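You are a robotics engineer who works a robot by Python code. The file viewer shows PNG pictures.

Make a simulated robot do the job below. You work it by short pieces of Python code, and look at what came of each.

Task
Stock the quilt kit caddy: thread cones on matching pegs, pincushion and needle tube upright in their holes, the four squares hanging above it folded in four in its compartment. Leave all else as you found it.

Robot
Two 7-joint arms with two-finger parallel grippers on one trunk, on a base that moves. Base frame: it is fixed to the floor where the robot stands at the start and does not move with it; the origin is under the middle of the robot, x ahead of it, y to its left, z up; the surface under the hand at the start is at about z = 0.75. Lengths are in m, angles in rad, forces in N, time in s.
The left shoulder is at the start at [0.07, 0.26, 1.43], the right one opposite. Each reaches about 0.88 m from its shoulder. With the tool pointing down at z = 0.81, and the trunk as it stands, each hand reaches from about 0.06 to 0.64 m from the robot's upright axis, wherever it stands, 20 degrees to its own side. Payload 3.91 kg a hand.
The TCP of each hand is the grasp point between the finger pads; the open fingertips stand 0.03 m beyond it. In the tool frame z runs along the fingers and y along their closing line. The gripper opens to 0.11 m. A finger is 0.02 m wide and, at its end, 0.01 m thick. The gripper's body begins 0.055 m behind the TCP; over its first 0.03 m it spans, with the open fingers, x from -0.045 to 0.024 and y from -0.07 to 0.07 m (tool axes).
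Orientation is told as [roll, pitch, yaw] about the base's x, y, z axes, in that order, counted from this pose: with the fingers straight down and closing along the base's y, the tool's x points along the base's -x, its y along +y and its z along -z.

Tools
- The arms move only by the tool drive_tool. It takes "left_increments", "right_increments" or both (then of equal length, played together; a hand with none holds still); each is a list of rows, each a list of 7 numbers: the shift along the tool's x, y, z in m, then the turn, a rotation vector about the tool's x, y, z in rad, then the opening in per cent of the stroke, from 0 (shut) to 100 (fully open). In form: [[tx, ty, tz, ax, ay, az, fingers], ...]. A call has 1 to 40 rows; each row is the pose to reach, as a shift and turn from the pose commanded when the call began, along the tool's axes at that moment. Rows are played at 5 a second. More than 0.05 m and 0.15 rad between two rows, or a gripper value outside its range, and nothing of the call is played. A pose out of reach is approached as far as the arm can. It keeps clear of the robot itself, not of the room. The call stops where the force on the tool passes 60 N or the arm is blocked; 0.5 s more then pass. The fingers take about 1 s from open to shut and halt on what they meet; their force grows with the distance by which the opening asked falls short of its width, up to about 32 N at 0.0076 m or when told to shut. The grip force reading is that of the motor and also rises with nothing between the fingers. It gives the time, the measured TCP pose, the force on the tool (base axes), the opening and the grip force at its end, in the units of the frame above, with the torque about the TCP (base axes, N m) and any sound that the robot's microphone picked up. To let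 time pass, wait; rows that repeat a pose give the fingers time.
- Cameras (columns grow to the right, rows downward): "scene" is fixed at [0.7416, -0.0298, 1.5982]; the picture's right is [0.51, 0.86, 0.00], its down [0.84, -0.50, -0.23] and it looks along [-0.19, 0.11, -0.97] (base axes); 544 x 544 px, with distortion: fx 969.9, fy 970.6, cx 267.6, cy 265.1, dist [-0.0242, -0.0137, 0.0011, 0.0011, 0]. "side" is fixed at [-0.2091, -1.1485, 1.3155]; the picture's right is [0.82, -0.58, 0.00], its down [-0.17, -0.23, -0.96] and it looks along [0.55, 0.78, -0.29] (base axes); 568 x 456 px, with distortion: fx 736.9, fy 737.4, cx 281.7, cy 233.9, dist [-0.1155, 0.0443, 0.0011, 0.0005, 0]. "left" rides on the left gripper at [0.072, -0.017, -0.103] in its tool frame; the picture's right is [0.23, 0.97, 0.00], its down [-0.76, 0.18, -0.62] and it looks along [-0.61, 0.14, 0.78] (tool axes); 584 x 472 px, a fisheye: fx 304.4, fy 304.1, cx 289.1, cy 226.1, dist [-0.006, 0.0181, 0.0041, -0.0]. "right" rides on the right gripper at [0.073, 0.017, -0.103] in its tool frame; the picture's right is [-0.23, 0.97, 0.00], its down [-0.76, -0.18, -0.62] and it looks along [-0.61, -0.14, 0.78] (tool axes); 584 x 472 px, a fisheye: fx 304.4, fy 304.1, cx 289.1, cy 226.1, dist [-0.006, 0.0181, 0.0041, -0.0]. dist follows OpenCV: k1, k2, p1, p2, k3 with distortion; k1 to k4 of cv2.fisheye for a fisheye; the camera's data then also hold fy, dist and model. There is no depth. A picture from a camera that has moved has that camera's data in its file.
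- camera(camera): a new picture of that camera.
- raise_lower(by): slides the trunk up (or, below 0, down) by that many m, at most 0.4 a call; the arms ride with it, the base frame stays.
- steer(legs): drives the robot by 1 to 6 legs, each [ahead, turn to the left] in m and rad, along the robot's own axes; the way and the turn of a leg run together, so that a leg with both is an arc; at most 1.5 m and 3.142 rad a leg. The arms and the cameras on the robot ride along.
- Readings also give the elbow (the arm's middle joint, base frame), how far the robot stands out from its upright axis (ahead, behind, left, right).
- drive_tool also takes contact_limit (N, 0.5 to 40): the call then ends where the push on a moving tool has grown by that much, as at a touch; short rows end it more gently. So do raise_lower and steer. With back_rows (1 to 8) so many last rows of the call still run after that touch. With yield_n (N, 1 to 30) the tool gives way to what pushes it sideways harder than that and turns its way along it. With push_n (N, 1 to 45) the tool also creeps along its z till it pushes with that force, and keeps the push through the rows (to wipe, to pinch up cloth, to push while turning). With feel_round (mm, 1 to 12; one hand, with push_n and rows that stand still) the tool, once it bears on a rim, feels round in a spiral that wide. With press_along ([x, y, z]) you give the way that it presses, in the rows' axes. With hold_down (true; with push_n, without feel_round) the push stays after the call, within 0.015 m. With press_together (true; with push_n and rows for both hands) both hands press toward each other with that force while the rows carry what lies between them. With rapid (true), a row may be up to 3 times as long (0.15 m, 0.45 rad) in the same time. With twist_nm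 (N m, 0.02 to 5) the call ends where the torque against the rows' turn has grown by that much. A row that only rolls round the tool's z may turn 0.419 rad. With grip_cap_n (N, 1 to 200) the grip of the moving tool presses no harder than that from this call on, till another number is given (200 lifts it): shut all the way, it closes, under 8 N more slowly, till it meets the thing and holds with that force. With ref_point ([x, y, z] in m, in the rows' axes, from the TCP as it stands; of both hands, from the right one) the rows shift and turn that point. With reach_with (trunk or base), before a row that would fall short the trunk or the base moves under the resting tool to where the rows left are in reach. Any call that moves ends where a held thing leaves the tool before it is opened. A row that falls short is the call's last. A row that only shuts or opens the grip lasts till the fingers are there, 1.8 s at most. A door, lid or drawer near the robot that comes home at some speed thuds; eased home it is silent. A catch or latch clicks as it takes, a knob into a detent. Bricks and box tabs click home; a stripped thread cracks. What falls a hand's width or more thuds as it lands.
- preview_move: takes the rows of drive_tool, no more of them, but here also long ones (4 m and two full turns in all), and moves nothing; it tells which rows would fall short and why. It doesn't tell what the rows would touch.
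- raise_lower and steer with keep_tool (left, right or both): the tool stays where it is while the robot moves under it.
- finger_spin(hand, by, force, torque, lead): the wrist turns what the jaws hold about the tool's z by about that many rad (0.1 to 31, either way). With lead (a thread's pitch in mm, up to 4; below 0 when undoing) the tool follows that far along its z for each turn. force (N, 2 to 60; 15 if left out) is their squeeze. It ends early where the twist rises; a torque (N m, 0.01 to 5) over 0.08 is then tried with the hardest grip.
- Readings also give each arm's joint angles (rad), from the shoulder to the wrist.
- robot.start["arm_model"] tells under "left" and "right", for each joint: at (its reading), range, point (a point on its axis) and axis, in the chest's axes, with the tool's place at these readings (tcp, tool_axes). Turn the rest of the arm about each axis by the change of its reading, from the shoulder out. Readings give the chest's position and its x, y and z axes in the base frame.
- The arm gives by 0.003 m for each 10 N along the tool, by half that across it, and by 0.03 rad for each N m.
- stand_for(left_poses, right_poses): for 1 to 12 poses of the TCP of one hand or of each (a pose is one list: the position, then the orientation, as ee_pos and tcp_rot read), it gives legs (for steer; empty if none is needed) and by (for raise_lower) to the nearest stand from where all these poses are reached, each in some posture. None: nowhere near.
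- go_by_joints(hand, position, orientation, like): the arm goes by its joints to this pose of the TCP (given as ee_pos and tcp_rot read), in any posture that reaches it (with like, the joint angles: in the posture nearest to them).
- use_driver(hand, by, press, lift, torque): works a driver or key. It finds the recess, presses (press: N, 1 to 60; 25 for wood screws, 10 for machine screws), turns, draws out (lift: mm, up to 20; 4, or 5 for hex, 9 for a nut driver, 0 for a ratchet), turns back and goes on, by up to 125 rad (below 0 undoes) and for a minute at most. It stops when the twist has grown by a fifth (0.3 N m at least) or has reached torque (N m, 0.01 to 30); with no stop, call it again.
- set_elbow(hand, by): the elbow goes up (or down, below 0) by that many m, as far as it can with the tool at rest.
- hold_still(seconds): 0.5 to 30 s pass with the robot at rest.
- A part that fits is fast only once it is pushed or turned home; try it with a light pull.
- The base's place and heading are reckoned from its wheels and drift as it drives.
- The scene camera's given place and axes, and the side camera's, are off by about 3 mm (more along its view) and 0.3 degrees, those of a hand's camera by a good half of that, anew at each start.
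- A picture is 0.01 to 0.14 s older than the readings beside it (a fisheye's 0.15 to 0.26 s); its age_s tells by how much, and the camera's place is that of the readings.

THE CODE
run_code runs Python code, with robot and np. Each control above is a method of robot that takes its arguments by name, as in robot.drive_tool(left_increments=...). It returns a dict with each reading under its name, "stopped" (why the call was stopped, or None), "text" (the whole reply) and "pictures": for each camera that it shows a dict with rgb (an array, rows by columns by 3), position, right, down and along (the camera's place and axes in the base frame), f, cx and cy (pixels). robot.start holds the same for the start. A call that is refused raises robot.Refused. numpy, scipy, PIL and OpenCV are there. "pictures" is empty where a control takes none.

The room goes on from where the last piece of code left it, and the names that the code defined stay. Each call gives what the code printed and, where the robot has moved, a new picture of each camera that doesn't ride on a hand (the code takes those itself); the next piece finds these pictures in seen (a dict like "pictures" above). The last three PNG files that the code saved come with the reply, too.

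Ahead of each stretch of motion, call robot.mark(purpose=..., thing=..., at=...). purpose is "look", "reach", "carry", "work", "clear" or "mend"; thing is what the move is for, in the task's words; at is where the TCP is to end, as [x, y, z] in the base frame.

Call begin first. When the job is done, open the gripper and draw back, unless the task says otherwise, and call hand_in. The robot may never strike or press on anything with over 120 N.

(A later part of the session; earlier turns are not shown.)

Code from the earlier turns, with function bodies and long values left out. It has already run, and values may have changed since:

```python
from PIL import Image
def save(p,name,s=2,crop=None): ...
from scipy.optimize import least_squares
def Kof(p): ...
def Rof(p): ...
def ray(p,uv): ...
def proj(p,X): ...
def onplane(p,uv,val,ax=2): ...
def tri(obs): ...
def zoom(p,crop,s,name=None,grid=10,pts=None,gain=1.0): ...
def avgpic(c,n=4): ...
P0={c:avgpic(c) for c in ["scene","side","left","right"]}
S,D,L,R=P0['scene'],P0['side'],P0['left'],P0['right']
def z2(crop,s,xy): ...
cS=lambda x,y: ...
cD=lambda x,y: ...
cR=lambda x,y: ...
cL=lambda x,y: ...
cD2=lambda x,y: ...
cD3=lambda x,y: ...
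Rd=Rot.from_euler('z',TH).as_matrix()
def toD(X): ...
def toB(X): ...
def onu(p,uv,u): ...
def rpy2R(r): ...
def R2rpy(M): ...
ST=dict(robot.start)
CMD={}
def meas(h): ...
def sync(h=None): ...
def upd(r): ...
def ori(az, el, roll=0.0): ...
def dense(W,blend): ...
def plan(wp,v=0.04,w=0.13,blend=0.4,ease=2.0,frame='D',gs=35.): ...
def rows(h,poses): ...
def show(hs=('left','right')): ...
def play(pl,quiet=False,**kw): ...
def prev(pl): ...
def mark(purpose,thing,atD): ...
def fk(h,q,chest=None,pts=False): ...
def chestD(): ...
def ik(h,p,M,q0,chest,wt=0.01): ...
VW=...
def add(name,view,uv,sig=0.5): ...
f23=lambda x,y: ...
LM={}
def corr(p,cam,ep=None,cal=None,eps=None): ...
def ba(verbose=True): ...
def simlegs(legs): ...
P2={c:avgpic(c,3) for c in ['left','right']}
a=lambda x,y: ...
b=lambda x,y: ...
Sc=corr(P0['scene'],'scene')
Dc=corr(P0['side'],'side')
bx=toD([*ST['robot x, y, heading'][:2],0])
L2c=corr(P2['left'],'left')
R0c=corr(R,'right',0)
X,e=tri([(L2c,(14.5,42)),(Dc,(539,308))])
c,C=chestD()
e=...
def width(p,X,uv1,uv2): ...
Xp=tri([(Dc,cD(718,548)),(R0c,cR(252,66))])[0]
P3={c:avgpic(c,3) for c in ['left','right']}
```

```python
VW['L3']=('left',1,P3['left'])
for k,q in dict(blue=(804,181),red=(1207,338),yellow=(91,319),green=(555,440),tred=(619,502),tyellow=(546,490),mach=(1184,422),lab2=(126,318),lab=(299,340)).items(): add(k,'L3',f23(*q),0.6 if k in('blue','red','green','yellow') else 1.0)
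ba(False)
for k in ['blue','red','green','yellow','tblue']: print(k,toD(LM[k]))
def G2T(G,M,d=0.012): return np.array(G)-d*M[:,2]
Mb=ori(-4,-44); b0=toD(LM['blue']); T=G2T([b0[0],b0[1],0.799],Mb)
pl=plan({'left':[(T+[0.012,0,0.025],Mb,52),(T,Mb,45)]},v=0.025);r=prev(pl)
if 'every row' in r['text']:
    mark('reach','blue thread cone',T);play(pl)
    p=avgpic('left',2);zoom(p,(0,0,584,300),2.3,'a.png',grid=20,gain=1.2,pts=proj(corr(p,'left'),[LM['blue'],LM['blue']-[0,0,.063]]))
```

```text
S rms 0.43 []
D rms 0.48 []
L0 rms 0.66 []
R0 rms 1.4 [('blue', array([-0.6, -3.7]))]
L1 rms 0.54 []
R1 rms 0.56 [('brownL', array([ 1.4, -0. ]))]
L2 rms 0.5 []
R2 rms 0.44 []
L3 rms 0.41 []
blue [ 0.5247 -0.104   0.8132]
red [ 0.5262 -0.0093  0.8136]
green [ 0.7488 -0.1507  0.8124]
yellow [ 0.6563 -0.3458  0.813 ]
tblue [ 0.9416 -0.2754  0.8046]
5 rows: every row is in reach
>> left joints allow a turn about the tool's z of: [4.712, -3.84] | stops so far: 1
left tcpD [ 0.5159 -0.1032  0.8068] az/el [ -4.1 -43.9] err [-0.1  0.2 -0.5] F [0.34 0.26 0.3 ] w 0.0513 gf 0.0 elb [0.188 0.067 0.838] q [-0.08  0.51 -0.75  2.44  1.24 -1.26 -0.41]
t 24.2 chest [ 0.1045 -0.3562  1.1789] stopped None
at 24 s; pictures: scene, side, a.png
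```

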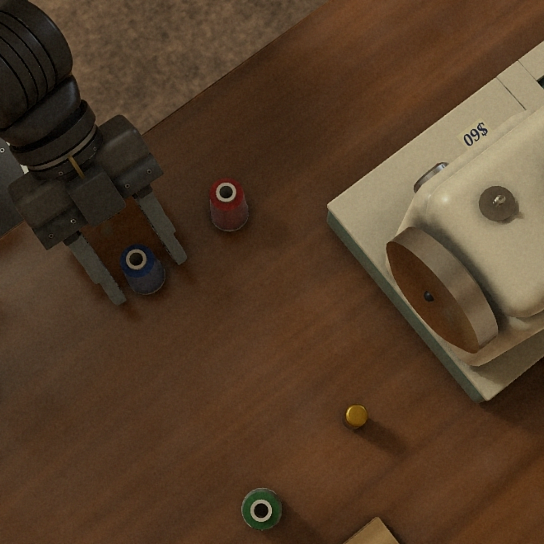

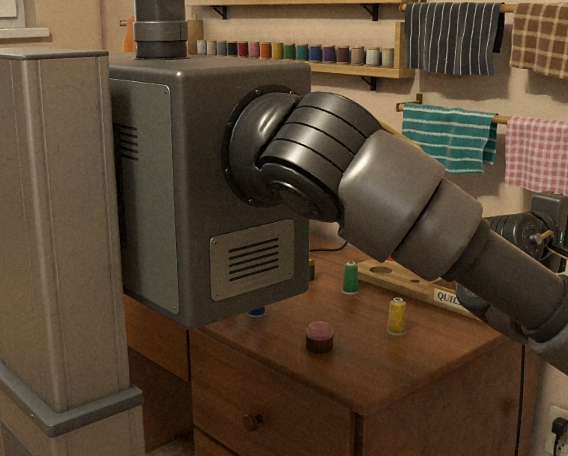

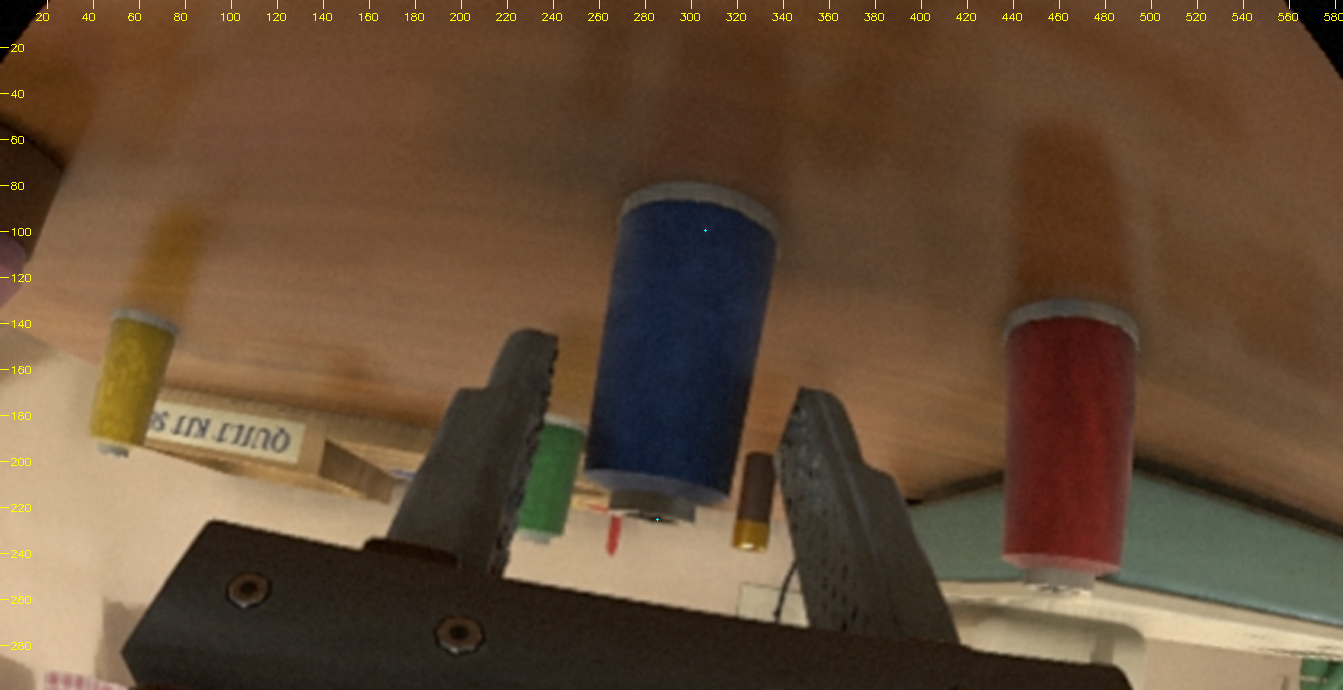

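```python
def grip(h,g,**kw):
    hs=[h] if isinstance(h,str) else h
    return play({k:[(*CMD[k],g)] for k in hs},**kw)
def cam(c,n=2): 
    p=avgpic(c,n); return p,corr(p,c)
mark('reach','blue thread cone',T)
grip('left',0,grip_cap_n=15)
pg,pgc=cam('left');gp=meas('left')
Mp=ori(-12,-44); pk=toD(LM['tblue']); H=G2T([pk[0]-0.012,pk[1]+0.002,0.868],Mp)
pl=plan({'left':[(T+[0.01,0,0.045],Mb),((0.68,-0.185,0.895),ori(-8,-44)),(H,Mp)]},v=0.04);r=prev(pl)
if 'every row' in r['text'] and 0.024<ST['left_width']<0.034:
    mark('carry','blue thread cone',H);play(pl)
    p,pc=cam('left');a1=zoom(pg,(180,40,420,260),3);a2=zoom(p,(180,40,420,260),3);Image.fromarray(np.hstack([a1,a2])).save('a.png')
    zoom(p,(0,0,584,300),2.3,'b.png',grid=20,gain=1.2,pts=proj(pc,[LM[k] for k in ['tblue','tgreen','tyellow','tred','dblue','dgreen','dyellow','dred','hT','hP']]))
```

```text
>> left joints allow a turn about the tool's z of: [4.712, -3.84] | stops so far: 1
left tcpD [ 0.5164 -0.1033  0.8064] az/el [ -4.1 -44. ] err [ 0.4  0.2 -0.9] F [0.17 0.48 0.4 ] w 0.03 gf 15.8 elb [0.188 0.067 0.837] q [-0.08  0.51 -0.75  2.43  1.24 -1.26 -0.41]
t 25.9 chest [ 0.1046 -0.356   1.1789] stopped None
14 rows: every row is in reach
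>> left joints allow a turn about the tool's z of: [5.585, -1.396] | stops so far: 1
left tcpD [ 0.921  -0.2721  0.8766] az/el [-12.  -44.1] err [-0.1 -0.5  0.3] F [-0.13  0.52  0.2 ] w 0.03 gf 15.6 elb [ 0.494 -0.149  0.966] q [ 0.89 -0.08 -0.25  0.94 -0.12 -1.01  0.24]
t 29.4 chest [ 0.1046 -0.356   1.1795] stopped None
at 29 s; pictures: scene, side, a.png, b.png
```

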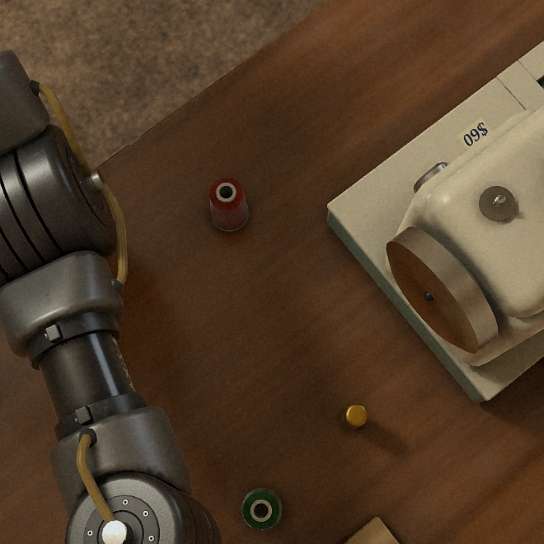

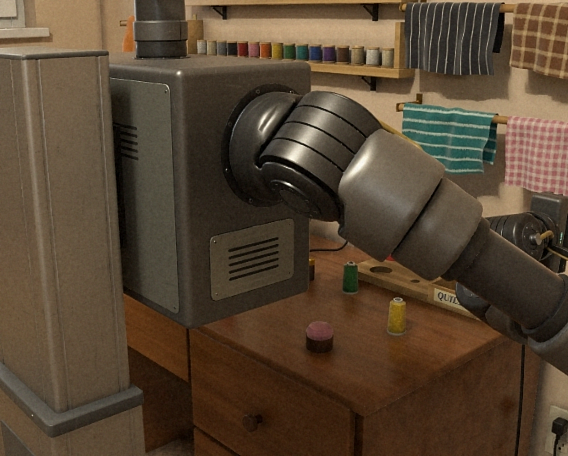

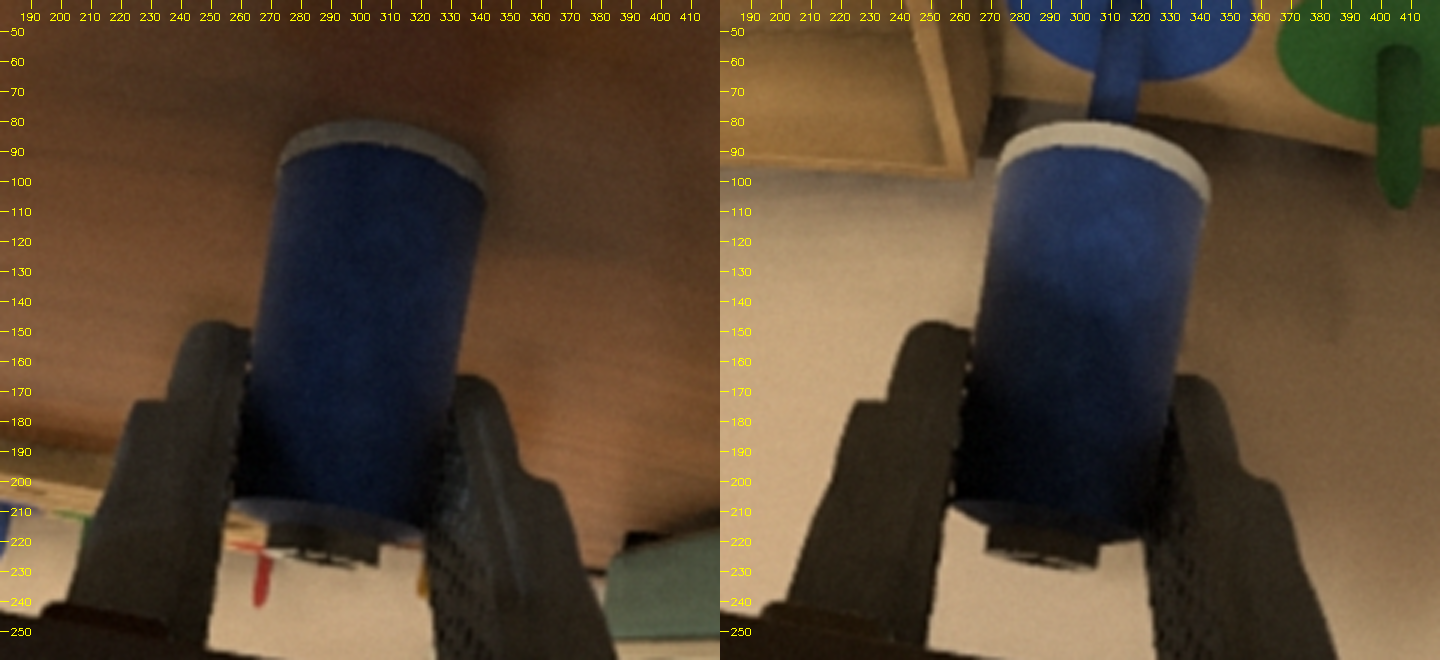

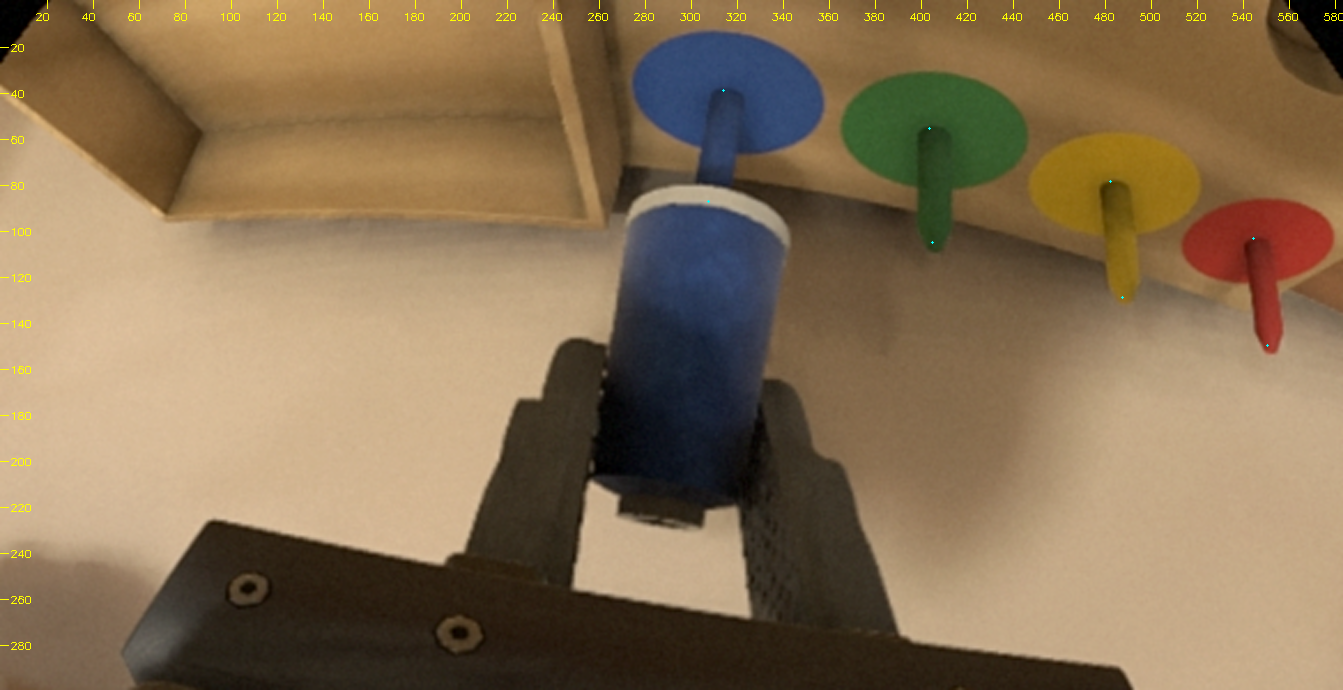

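```python
from scipy.ndimage import map_coordinates, gaussian_filter
def edgepts(pc,C,r,angs,rng=4.,minc=6,N=None):
    im=gaussian_filter(pc['rgb'].astype(float),(0.6,0.6,0));out=[]
    for t in angs:
        f=lambda t,rr:proj(pc,toB(np.array(C)+rr*np.array([np.cos(t),np.sin(t),0])))
        q=f(t,r);tg=f(t+.02,r)-f(t-.02,r);n=np.array([tg[1],-tg[0]]);n/=np.linalg.norm(n)
        if not(3<q[0]<im.shape[1]-4 and 3<q[1]<im.shape[0]-4): continue
        s=np.arange(-rng,rng+.01,.125);xy=q+s[:,None]*n
        smp=lambda xy:np.stack([map_coordinates(im[...,k],[xy[:,1],xy[:,0]],order=1,mode='nearest') for k in range(3)],1)
        g=np.linalg.norm(smp(xy+.6*n)-smp(xy-.6*n),axis=1);i=g.argmax()
        if g[i]>minc and 1<i<len(s)-2:
            m=(np.abs(s-s[i])<1.2);wg=np.maximum(g[m]-.6*g[i],0);out.append(q+n*(s[m]@wg/wg.sum()))
    return np.array(out)
def cres(pc,E,C,r):
    X=toD(onplane(pc,E,C[2]));d=X[:,:2]-C[:2];Xc=np.c_[C[:2]+r*d/np.linalg.norm(d,axis=1)[:,None],np.full(len(E),C[2])]
    t=np.arctan2(d[:,1],d[:,0]);q=proj(pc,toB(Xc));tg=proj(pc,toB(Xc+1e-4*np.c_[-np.sin(t),np.cos(t),0*t]))-q;n=np.c_[tg[:,1],-tg[:,0]];n/=np.linalg.norm(n,axis=1)[:,None]
    return ((E-q)*n).sum(1)
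def circfit(pc,C,r,angs=None,free='r',rng=4.,minc=6):
    C=np.array(C,float);angs=np.radians(np.arange(0,360,6)) if angs is None else np.radians(angs)
    for it in range(3):
        E=edgepts(pc,C,r,angs,rng if it==0 else 2.5,minc)
        def un(x): return (np.r_[x[:2],C[2]],x[2]) if free=='r' else ((x[:3],r) if free=='z' else (np.r_[x[:2],C[2]],r))
        x0=np.r_[C[:2],r] if free=='r' else (C if free=='z' else C[:2])
        s=least_squares(lambda x:cres(pc,E,*un(x)),x0,loss='cauchy',f_scale=.4,x_scale=1e-3);C,r=un(s.x)
    return C,r,E,np.median(np.abs(s.fun))
PH1=(p,pc);EE=[];DC={}
for k in ['dblue','dgreen','dyellow','dred']:
    C0=toD(LM[k]);C0[2]=0.769;C,r_,E,e=circfit(pc,C0,0.0245,rng=6);DC[k]=C;EE.append(E);print(k,C,round(r_,4),len(E),round(e,2))
print('spacing',[np.linalg.norm(DC[x]-DC[y]) for x,y in[('dblue','dgreen'),('dgreen','dyellow'),('dyellow','dred')]])
# cone foot at the pick (on the desk)
Cf,rf,E2,e=circfit(pgc,[b0[0],b0[1],0.750],0.0172,angs=np.arange(100,261,4),rng=3);print('foot lower rim',Cf,rf,len(E2),e)
Cf2,rf2,E3,e=circfit(pgc,[b0[0],b0[1],0.7535],0.0165,angs=np.arange(110,251,4),rng=2.5);print('foot upper',Cf2,rf2,len(E3),e)
zoom(p,(260,0,584,160),4,'a.png',pts=np.vstack(EE));zoom(pg,(250,60,370,130),8,'b.png',pts=np.vstack([E2,E3]),gain=1.5)
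print(b0,toD(gp[0]))
```

```text
dblue [ 0.9434 -0.2752  0.769 ] 0.0252 57 0.06
dgreen [ 0.9445 -0.2194  0.769 ] 0.0253 57 0.05
dyellow [ 0.9457 -0.1636  0.769 ] 0.0254 59 0.1
dred [ 0.9467 -0.1077  0.769 ] 0.0253 56 0.05
spacing [np.float64(0.05581046011054184), np.float64(0.055812912490198624), np.float64(0.055925113730160354)]
foot lower rim [ 0.5242 -0.1036  0.75  ] 0.017176704986094866 37 0.154030797010752
foot upper [ 0.5255 -0.1034  0.7535] 0.01740500758505867 36 0.19671196529412502
[ 0.5247 -0.104   0.8132] [ 0.5164 -0.1033  0.8064]
at 29 s; pictures: a.png, b.png
```

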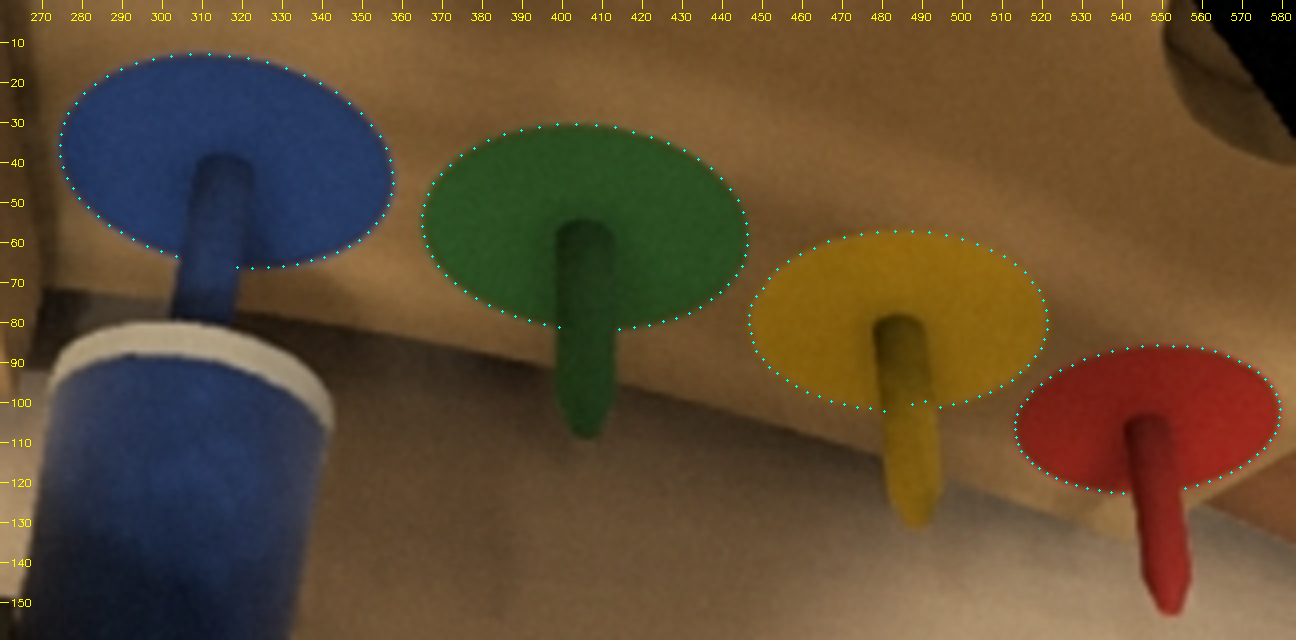

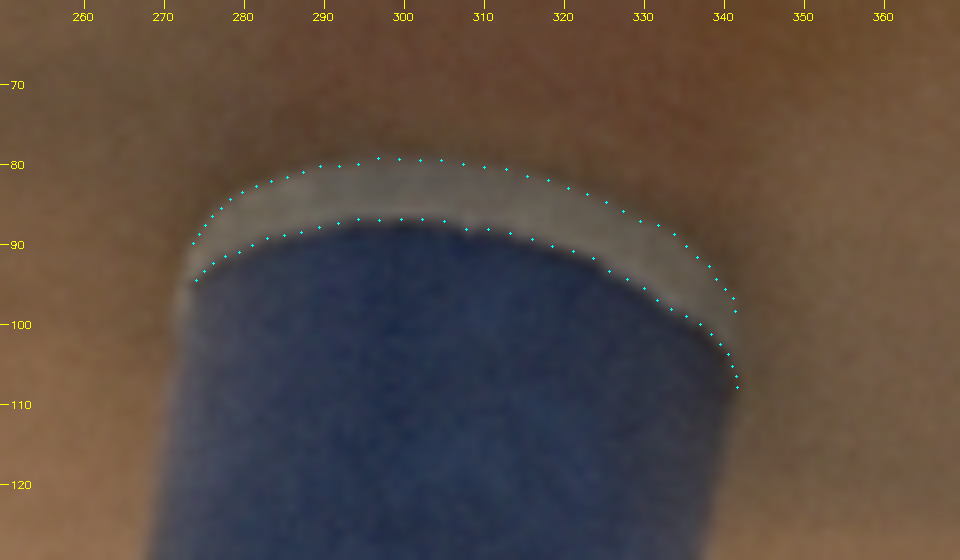

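```python
def measD(h): p,M=meas(h); return toD(p),Rd.T@M
def cmdD(h): p,M=CMD[h]; return toD(p),Rd.T@M
PEG={}
for k in ['dblue','dgreen','dyellow','dred']:
    C0=DC[k].copy();C0[2]=0.7706;C,r_,E,e=circfit(pc,C0,0.025,rng=6);PEG[k[1:]]=C;print(k,C,r_)
foot=(Rd.T@gp[1]).T@(np.array([0.5245,-0.1036,0.750])-toD(gp[0]));print('foot in tool',foot)
def footT(F,M): return np.array(F)-M@foot
pk=PEG['blue']
T1=footT([pk[0],pk[1],0.811],Mp);T2=footT([pk[0],pk[1],0.7705],Mp)
mark('carry','blue thread cone',T2)
play(plan({'left':[(T1,Mp)]},v=0.02,ease=0))
p,pc=cam('left');a1=zoom(p,(230,20,400,240),4)
C,r_,E,e=circfit(pc,pk,0.025,rng=4,free='z');print('disc',C)
pm,Mm=measD('left');print('foot now',pm+Mm@foot)
if np.linalg.norm((pm+Mm@foot-C)[:2])<0.0015:
    play(plan({'left':[(T2,Mp)]},v=0.005,ease=0),contact_limit=5)
    p,pc=cam('left');Image.fromarray(np.hstack([a1,zoom(p,(230,20,400,240),4)])).save('a.png')
    pm,Mm=measD('left');print('foot now',pm+Mm@foot)
```

```text
dblue [ 0.9416 -0.2751  0.7706] 0.024929146153104844
dgreen [ 0.9427 -0.22    0.7706] 0.02500230680273956
dyellow [ 0.9438 -0.1648  0.7706] 0.025085858194907457
dred [ 0.9449 -0.1096  0.7706] 0.025000622184155583
foot in tool [0.035  0.0002 0.045 ]
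>> left joints allow a turn about the tool's z of: [5.585, -1.571] | stops so far: 1
left tcpD [ 0.9333 -0.2738  0.8668] az/el [-11.9 -44.1] err [-0.3 -0.3 -0.6] F [0.03 0.2  0.1 ] w 0.03 gf 15.4 elb [ 0.504 -0.153  0.98 ] q [ 0.93 -0.09 -0.25  0.81 -0.11 -0.93  0.23]
t 30.1 chest [ 0.1046 -0.356   1.1795] stopped None
disc [ 0.9405 -0.2758  0.7709]
foot now [ 0.9412 -0.2751  0.8104]
>> left joints allow a turn about the tool's z of: [5.585, -1.92] | stops so far: 1
left tcpD [ 0.9331 -0.2746  0.8272] az/el [-11.9 -44.1] err [-0.4 -1.1  0.3] F [-0.65  0.39  0.2 ] w 0.03 gf 15.7 elb [ 0.502 -0.157  0.98 ] q [ 0.93 -0.1  -0.27  0.68 -0.09 -0.81  0.22]
t 32.2 chest [ 0.1043 -0.3561  1.1795] stopped None
foot now [ 0.941  -0.2759  0.7708]
at 32 s; pictures: scene, side, a.png
```

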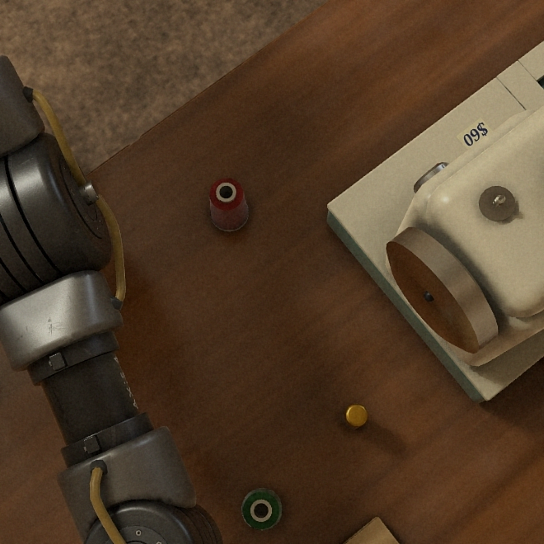

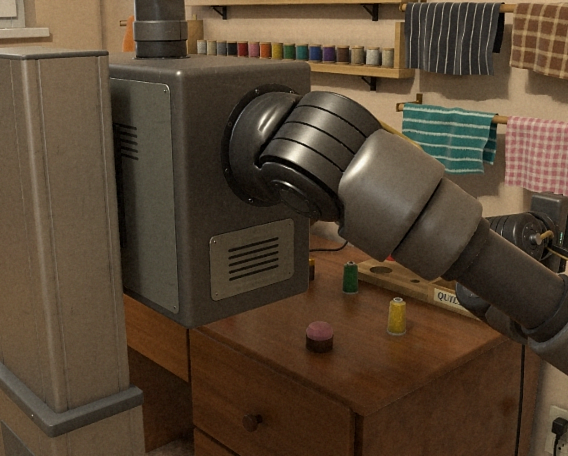

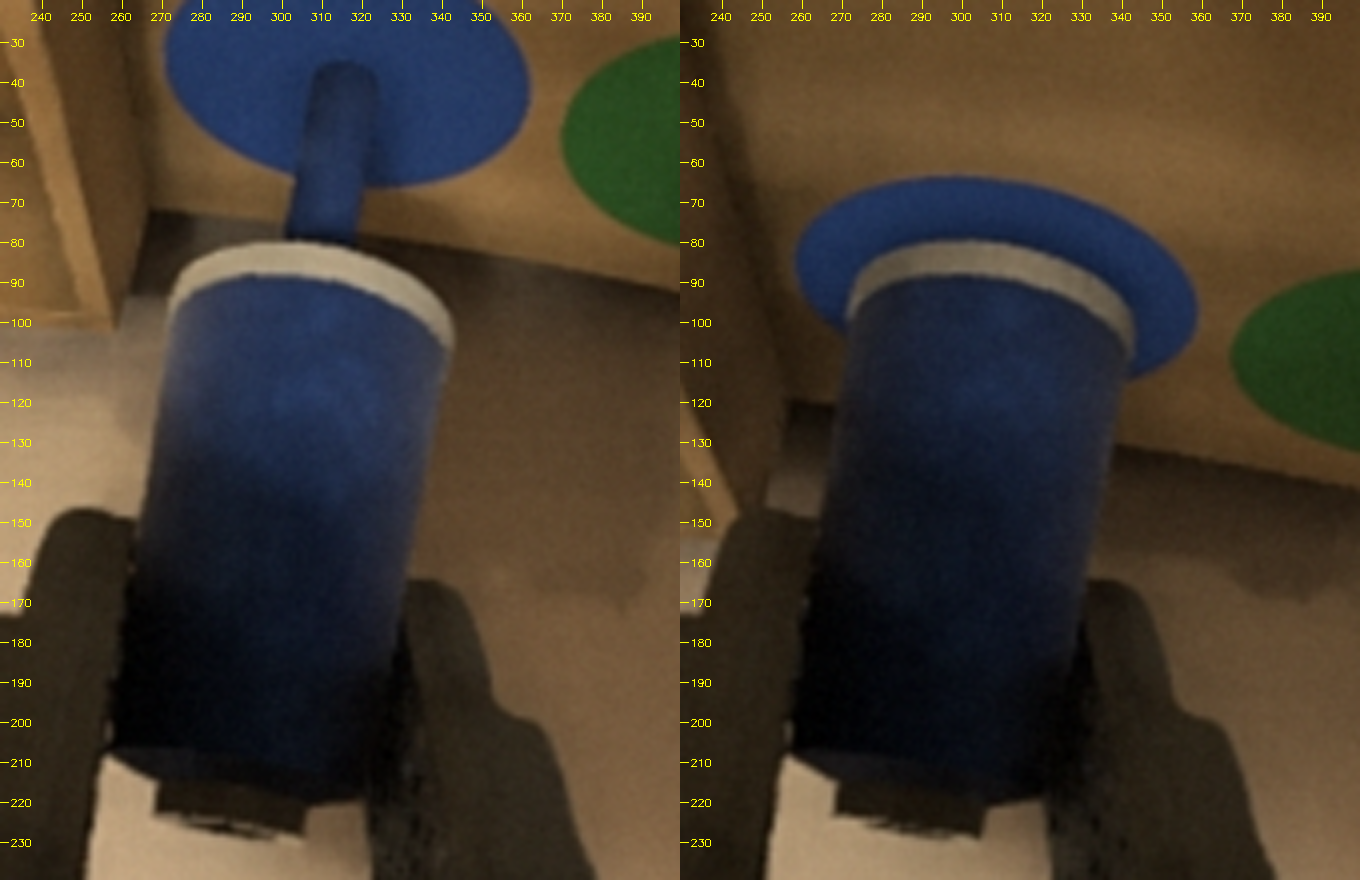

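```python
def conepick(name,az,via,open_=46):
    M=ori(az,-44);c0=toD(LM[name]);T=G2T([c0[0],c0[1],0.799],M)
    pl=plan({'left':via+[(T+[-0.004,0,0.062],M,open_),(T,M,open_)]},v=0.04);r=prev(pl)
    assert 'every row' in r['text']
    mark('reach',name+' thread cone',T);play(pl)
    p,pc=cam('left');Cf,rf,E,e=circfit(pc,[c0[0],c0[1],0.750],0.0172,angs=np.arange(100,261,4)+az,rng=4);print('foot',Cf,rf,len(E),e,'expected',c0)
    zoom(p,(0,0,584,300),2.3,'a.png',grid=20,gain=1.2,pts=E)
    return M,T,Cf
def letgo(name,g=36):
    p,M=cmdD('left');out=p+np.array([-0.035*M[0,2]/0.72,-0.035*M[1,2]/0.72,0.048])
    mark('clear',name,out);grip('left',g,quiet=True);return out,M
out,M=letgo('blue thread cone')
Mg,Tg,Cf=conepick('green',-6,[(out,M,36),((0.79,-0.19,0.885),ori(-8,-44),46)])
```

```text
>> left joints allow a turn about the tool's z of: [5.585, -1.92] | stops so far: 1
10 rows: every row is in reach
>> left joints allow a turn about the tool's z of: [5.585, -0.873] | stops so far: 1
left tcpD [ 0.7406 -0.1495  0.8067] az/el [ -6.2 -44.1] err [ 0.4  0.3 -0.6] F [0.32 0.16 0.1 ] w 0.0509 gf 0.0 elb [ 0.32  -0.086  0.825] q [ 0.28  0.06 -0.07  1.77 -0.19 -1.24  0.22]
t 35.5 chest [ 0.1045 -0.356   1.1795] stopped None
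foot [ 0.7464 -0.1502  0.75  ] 0.016739415466037286 36 0.13484990076500175 expected [ 0.7488 -0.1507  0.8124]
at 35 s; pictures: scene, side, a.png
```

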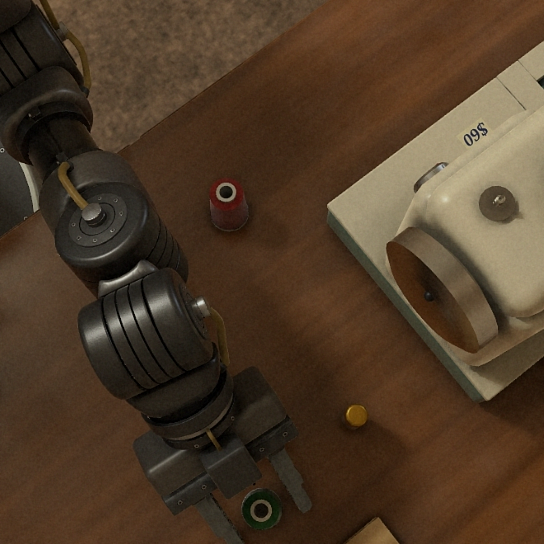

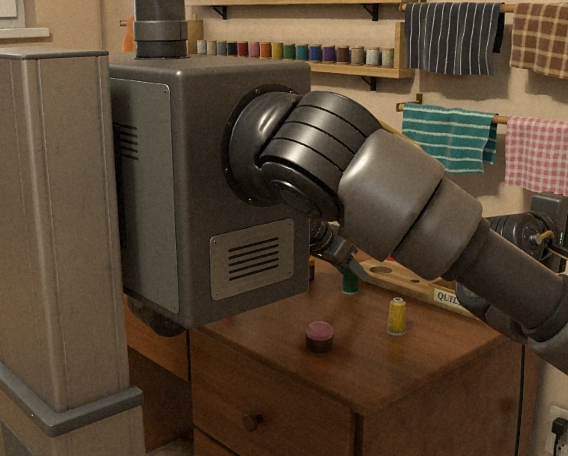

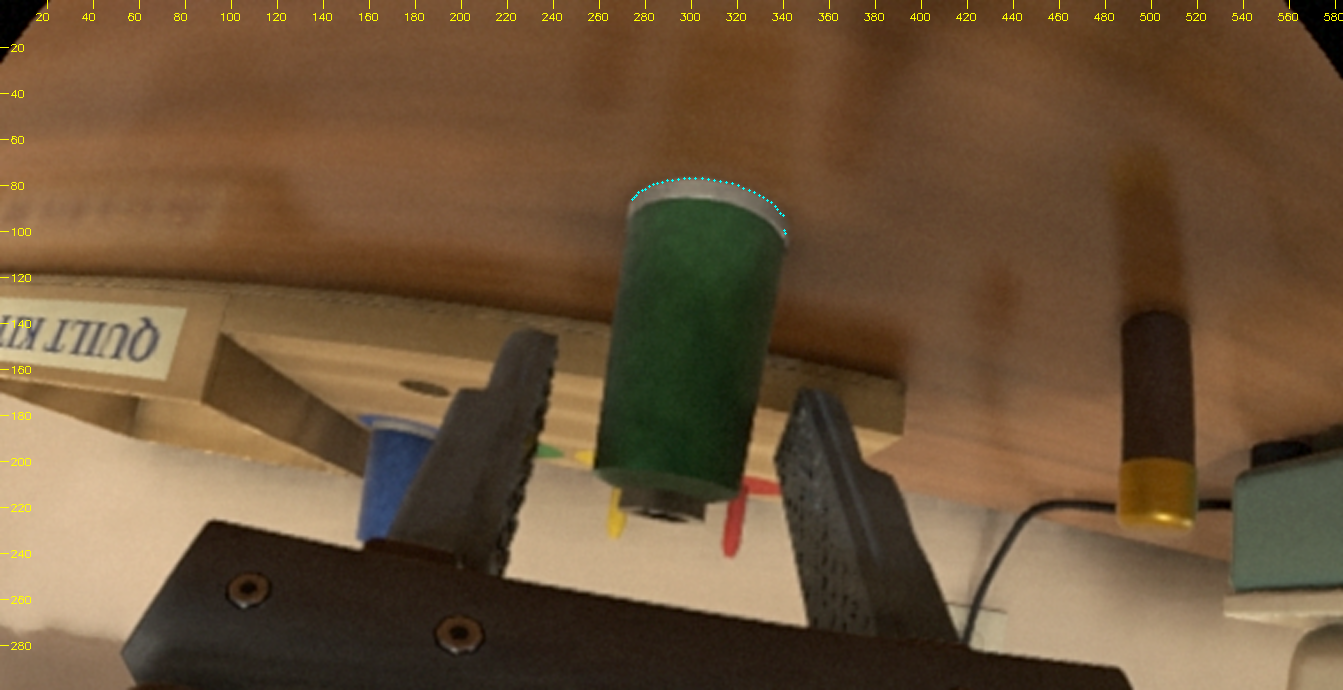

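```python
def coneplace(name,az,via,cu=None):
    global foot,p,pc
    grip('left',0,grip_cap_n=15,quiet=True);print('w',ST['left_width']);assert 0.026<ST['left_width']<0.033
    pm,Mm=measD('left');c0=toD(LM[name]) if cu is None else np.array(cu)
    foot=Mm.T@(c0-[0,0,0.0632]-pm);print('foot',foot);foot[1]=0.0002
    M=ori(az,-44);pk=PEG[name];T1=footT([pk[0]-0.0003,pk[1],0.812],M);T2=footT([pk[0],pk[1],0.7703],M)
    pl=plan({'left':[(pm+[0.003,0,0.05],Mm)]+via+[(T1+[-0.02,0,0.012],M),(T1,M)]},v=0.04);r=prev(pl);assert 'every row' in r['text']
    mark('carry',name+' thread cone',T2);play(pl)
    p,pc=cam('left');a1=zoom(p,(200,20,420,240),3)
    C,r_,E,e=circfit(pc,pk,0.025,rng=5,free='z');pm,Mm=measD('left');d=C-(pm+Mm@foot);print('disc',C,e,'off',d[:2])
    Cf,_,E,e=circfit(pc,pm+Mm@foot,0.0172,angs=np.arange(100,261,4)+az,rng=4,free='xy');print('foot seen off',Cf-(pm+Mm@foot))
    if np.linalg.norm(d[:2])<0.003 and np.linalg.norm(Cf-(pm+Mm@foot))<0.003:
        T2=footT([C[0],C[1],C[2]-0.0004],M);T1b=footT([C[0],C[1],0.807],M)
        play(plan({'left':[(T1b,M),(T2,M)]},v=0.005,ease=0,blend=0),contact_limit=5)
        p,pc=cam('left');a1=np.hstack([a1,zoom(p,(200,20,420,240),3)])
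        pm,Mm=measD('left');print('foot now',pm+Mm@foot)
    Image.fromarray(a1).save('a.png')
coneplace('green',-7,[((0.80,-0.17,0.88),ori(-6,-44))])
```

```text
>> left joints allow a turn about the tool's z of: [5.585, -0.873] | stops so far: 1
w 0.03
foot [0.0353 0.0001 0.0456]
9 rows: every row is in reach
>> left joints allow a turn about the tool's z of: [5.585, -2.094] | stops so far: 1
left tcpD [ 0.9343 -0.2188  0.8687] az/el [ -7.2 -44.1] err [ 0.   0.3 -0.4] F [-0.09  0.11  0.1 ] w 0.03 gf 12.7 elb [ 0.498 -0.129  0.967] q [ 0.9  -0.03 -0.22  0.9  -0.09 -0.98  0.24]
t 39.5 chest [ 0.1047 -0.3559  1.1795] stopped None
disc [ 0.9444 -0.2206  0.7689] 0.05698289481896492 off [ 0.002  -0.0008]
foot seen off [0.0008 0.0004 0.    ]
>> left joints allow a turn about the tool's z of: [5.585, -2.443] | stops so far: 1 | stopped in row 9 (left hand): the force on the tool changed by as much as was asked; the commanded pose now lies on the row's line, as far along as the tool got
left tcpD [ 0.9351 -0.2203  0.828 ] az/el [ -7.2 -44.1] err [0. 0. 0.] F [-0.92  0.63  0.9 ] w 0.0296 gf 15.1 elb [ 0.497 -0.132  0.966] q [ 0.89 -0.04 -0.23  0.77 -0.07 -0.86  0.23]
t 42.1 chest [ 0.1043 -0.3561  1.1795] stopped stopped in row 9 (left hand): the force on the tool changed by as much as was asked; the commanded pose now lies on the row's line, as far along as the tool got
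foot now [ 0.9432 -0.2212  0.7709]
at 42 s; pictures: scene, side, a.png
```

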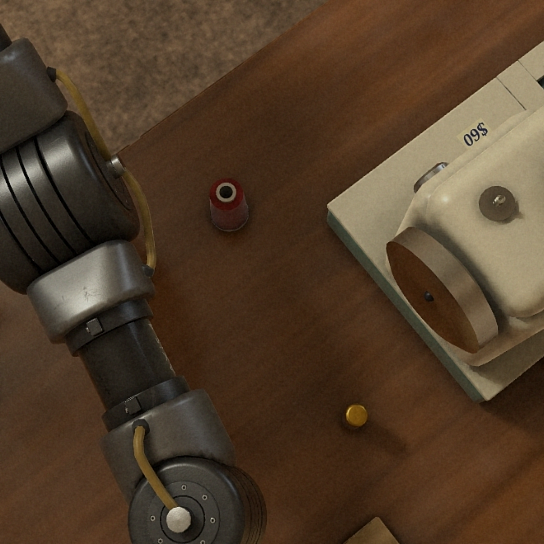

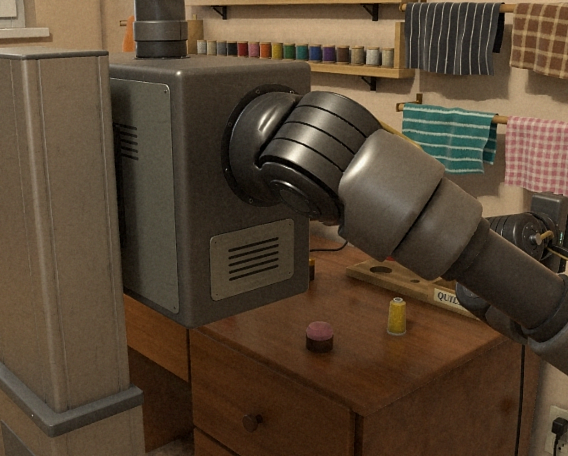

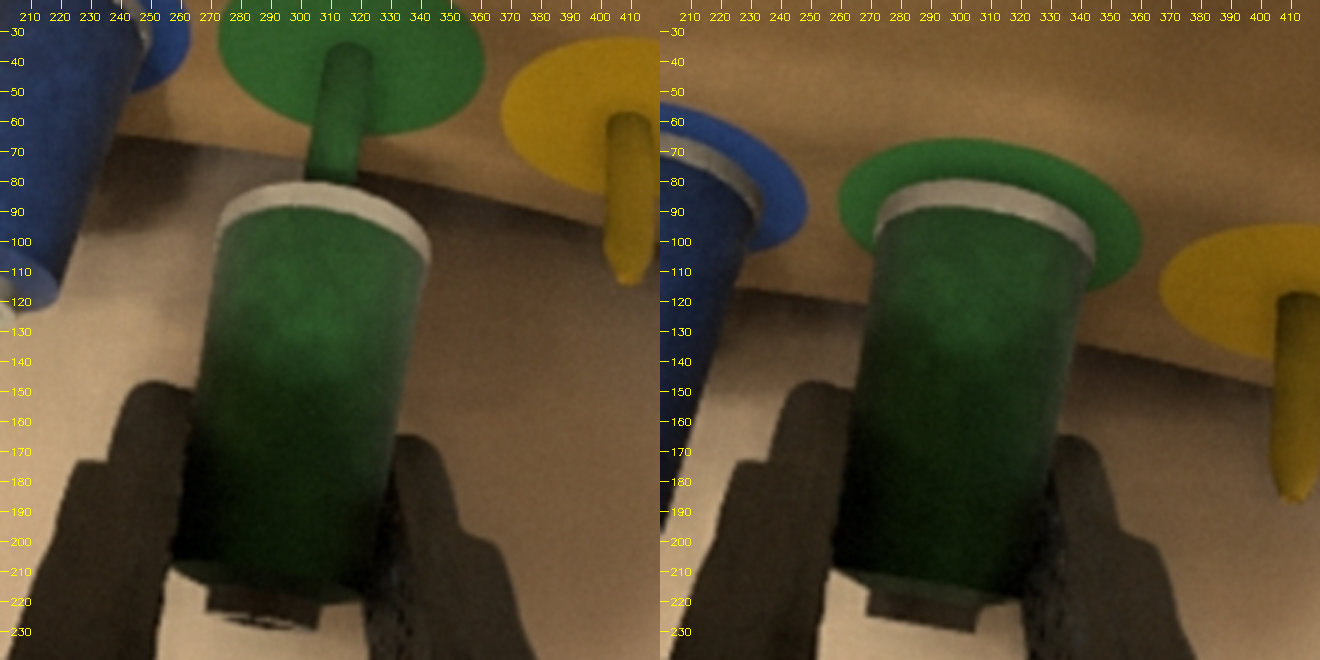

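```python
import inspect
out,M=letgo('green thread cone')
My,Ty,Cf=conepick('yellow',-22,[(out,M,36),((0.76,-0.30,0.89),ori(-16,-44),46)])
```

```text
>> left joints allow a turn about the tool's z of: [5.585, -2.443] | stops so far: 1
12 rows: every row is in reach
>> left joints allow a turn about the tool's z of: [5.934, -1.396] | stops so far: 1
left tcpD [ 0.6495 -0.343   0.8066] az/el [-21.7 -44.1] err [ 1.3 -0.3 -0.7] F [0.25 0.37 0.6 ] w 0.0505 gf 0.2 elb [ 0.337 -0.066  0.833] q [ 0.35  0.16 -0.78  1.89  0.04 -1.31  0.48]
t 45.7 chest [ 0.1047 -0.356   1.1795] stopped None
foot [ 0.6553 -0.3455  0.75  ] 0.017279943635437004 39 0.13194540926279416 expected [ 0.6563 -0.3458  0.813 ]
at 46 s; pictures: scene, side, a.png
```

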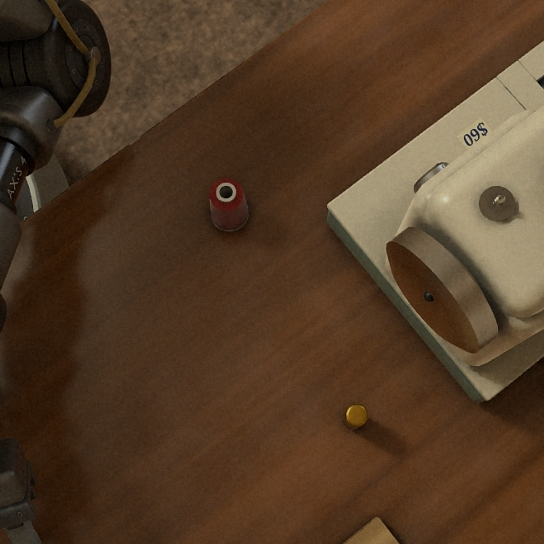

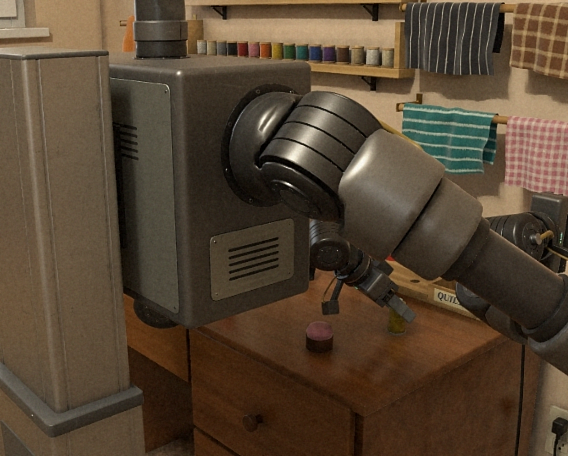

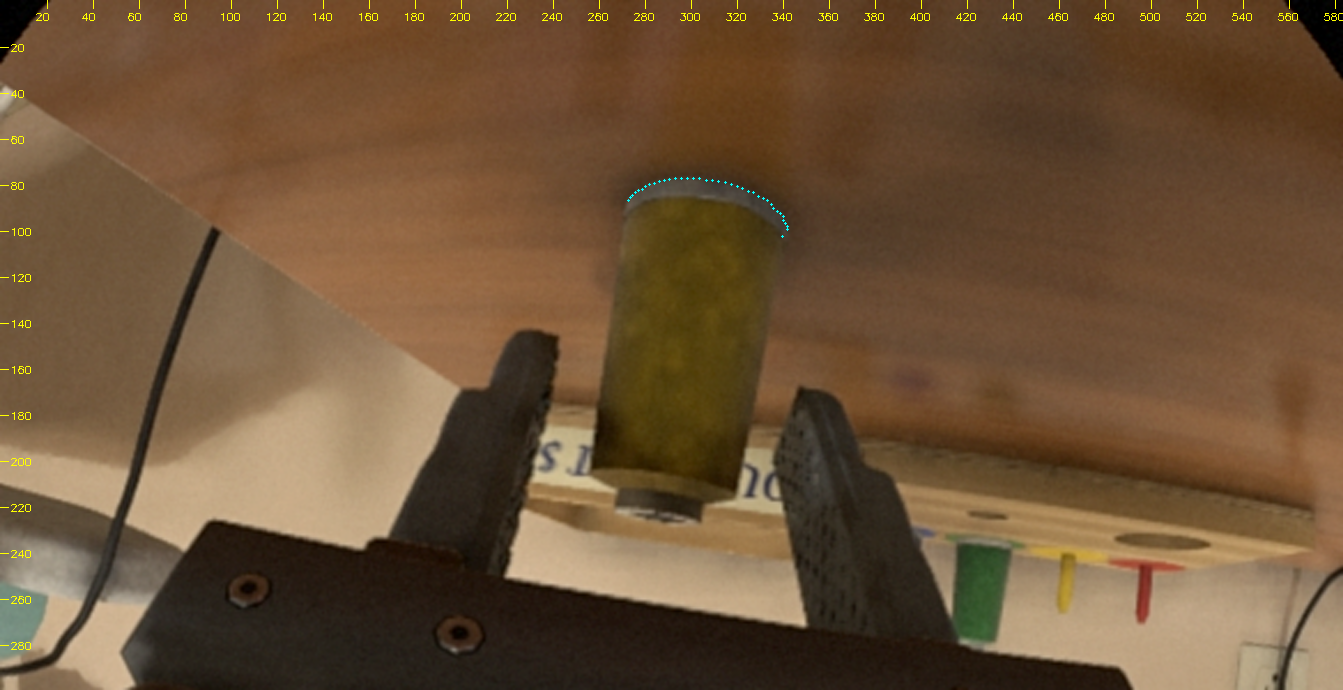

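```python
def coneplace(name,az,via,cu=None):
    global foot,p,pc
    grip('left',0,grip_cap_n=15,quiet=True);print('w',ST['left_width']);assert 0.026<ST['left_width']<0.033
    pm,Mm=measD('left');c0=toD(LM[name]) if cu is None else np.array(cu)
    foot=Mm.T@(c0-[0,0,0.0632]-pm);print('foot',foot);foot[1]=0.0003
    M=ori(az,-44);pk=PEG[name];T1=footT([pk[0]-0.0003,pk[1],0.812],M);T2=footT([pk[0],pk[1],0.7703],M)
    pl=plan({'left':[(pm+[0.008,0,0.05],Mm)]+via+[(T1+[-0.02,0,0.012],M),(T1,M)]},v=0.04);r=prev(pl);assert 'every row' in r['text']
    mark('carry',name+' thread cone',T2);play(pl)
    p,pc=cam('left');a1=zoom(p,(200,20,420,240),3)
    C,r_,E,e=circfit(pc,pk,0.025,rng=5,free='r');pm,Mm=measD('left');d=C-(pm+Mm@foot);print('disc',C,r_,e,'off',d[:2])
    Cf,_,E,e=circfit(pc,pm+Mm@foot,0.0172,angs=np.arange(100,261,4)+az,rng=4,free='xy');print('foot seen off',Cf-(pm+Mm@foot))
    if np.linalg.norm(d[:2])<0.003 and np.linalg.norm(Cf-(pm+Mm@foot))<0.003:
        T2=footT([C[0],C[1],0.7706],M);T1b=footT([C[0],C[1],0.807],M)
        play(plan({'left':[(T1b,M),(T2,M)]},v=0.005,ease=0,blend=0),contact_limit=5)
        p,pc=cam('left');a1=np.hstack([a1,zoom(p,(200,20,420,240),3)])
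        pm,Mm=measD('left');print('foot now',pm+Mm@foot)
    Image.fromarray(a1).save('a.png')
coneplace('yellow',-4,[((0.79,-0.19,0.88),ori(-8,-44))],cu=[0.656,-0.3457,0.813])
```

```text
>> left joints allow a turn about the tool's z of: [5.934, -1.396] | stops so far: 1
w 0.0293
foot [ 0.0357 -0.0005  0.044 ]
12 rows: every row is in reach
>> left joints allow a turn about the tool's z of: [5.585, -3.491] | stops so far: 1
left tcpD [ 0.938  -0.164   0.8679] az/el [ -3.7 -43.9] err [ 1.2  0.8 -0.4] F [ 0.13  0.18 -0.1 ] w 0.0293 gf 12.8 elb [ 0.496 -0.108  0.962] q [ 0.88  0.02 -0.14  0.92 -0.09 -0.99  0.19]
t 50.4 chest [ 0.1048 -0.356   1.1795] stopped None
disc [ 0.9437 -0.1658  0.7706] 0.024603349940552785 0.0791648201655934 off [-0.0013 -0.0019]
foot seen off [0.0001 0.0001 0.    ]
>> left joints allow a turn about the tool's z of: [5.585, -5.585] | stops so far: 1
left tcpD [ 0.937  -0.1656  0.8272] az/el [ -3.9 -43.9] err [0.1 0.  0.3] F [-3.85 -0.08  1.3 ] w 0.0293 gf 15.6 elb [ 0.494 -0.11   0.958] q [ 0.87  0.02 -0.16  0.82 -0.07 -0.87  0.19]
t 52.8 chest [ 0.1039 -0.356   1.1795] stopped None
foot now [ 0.9439 -0.1657  0.7709]
at 53 s; pictures: scene, side, a.png
```

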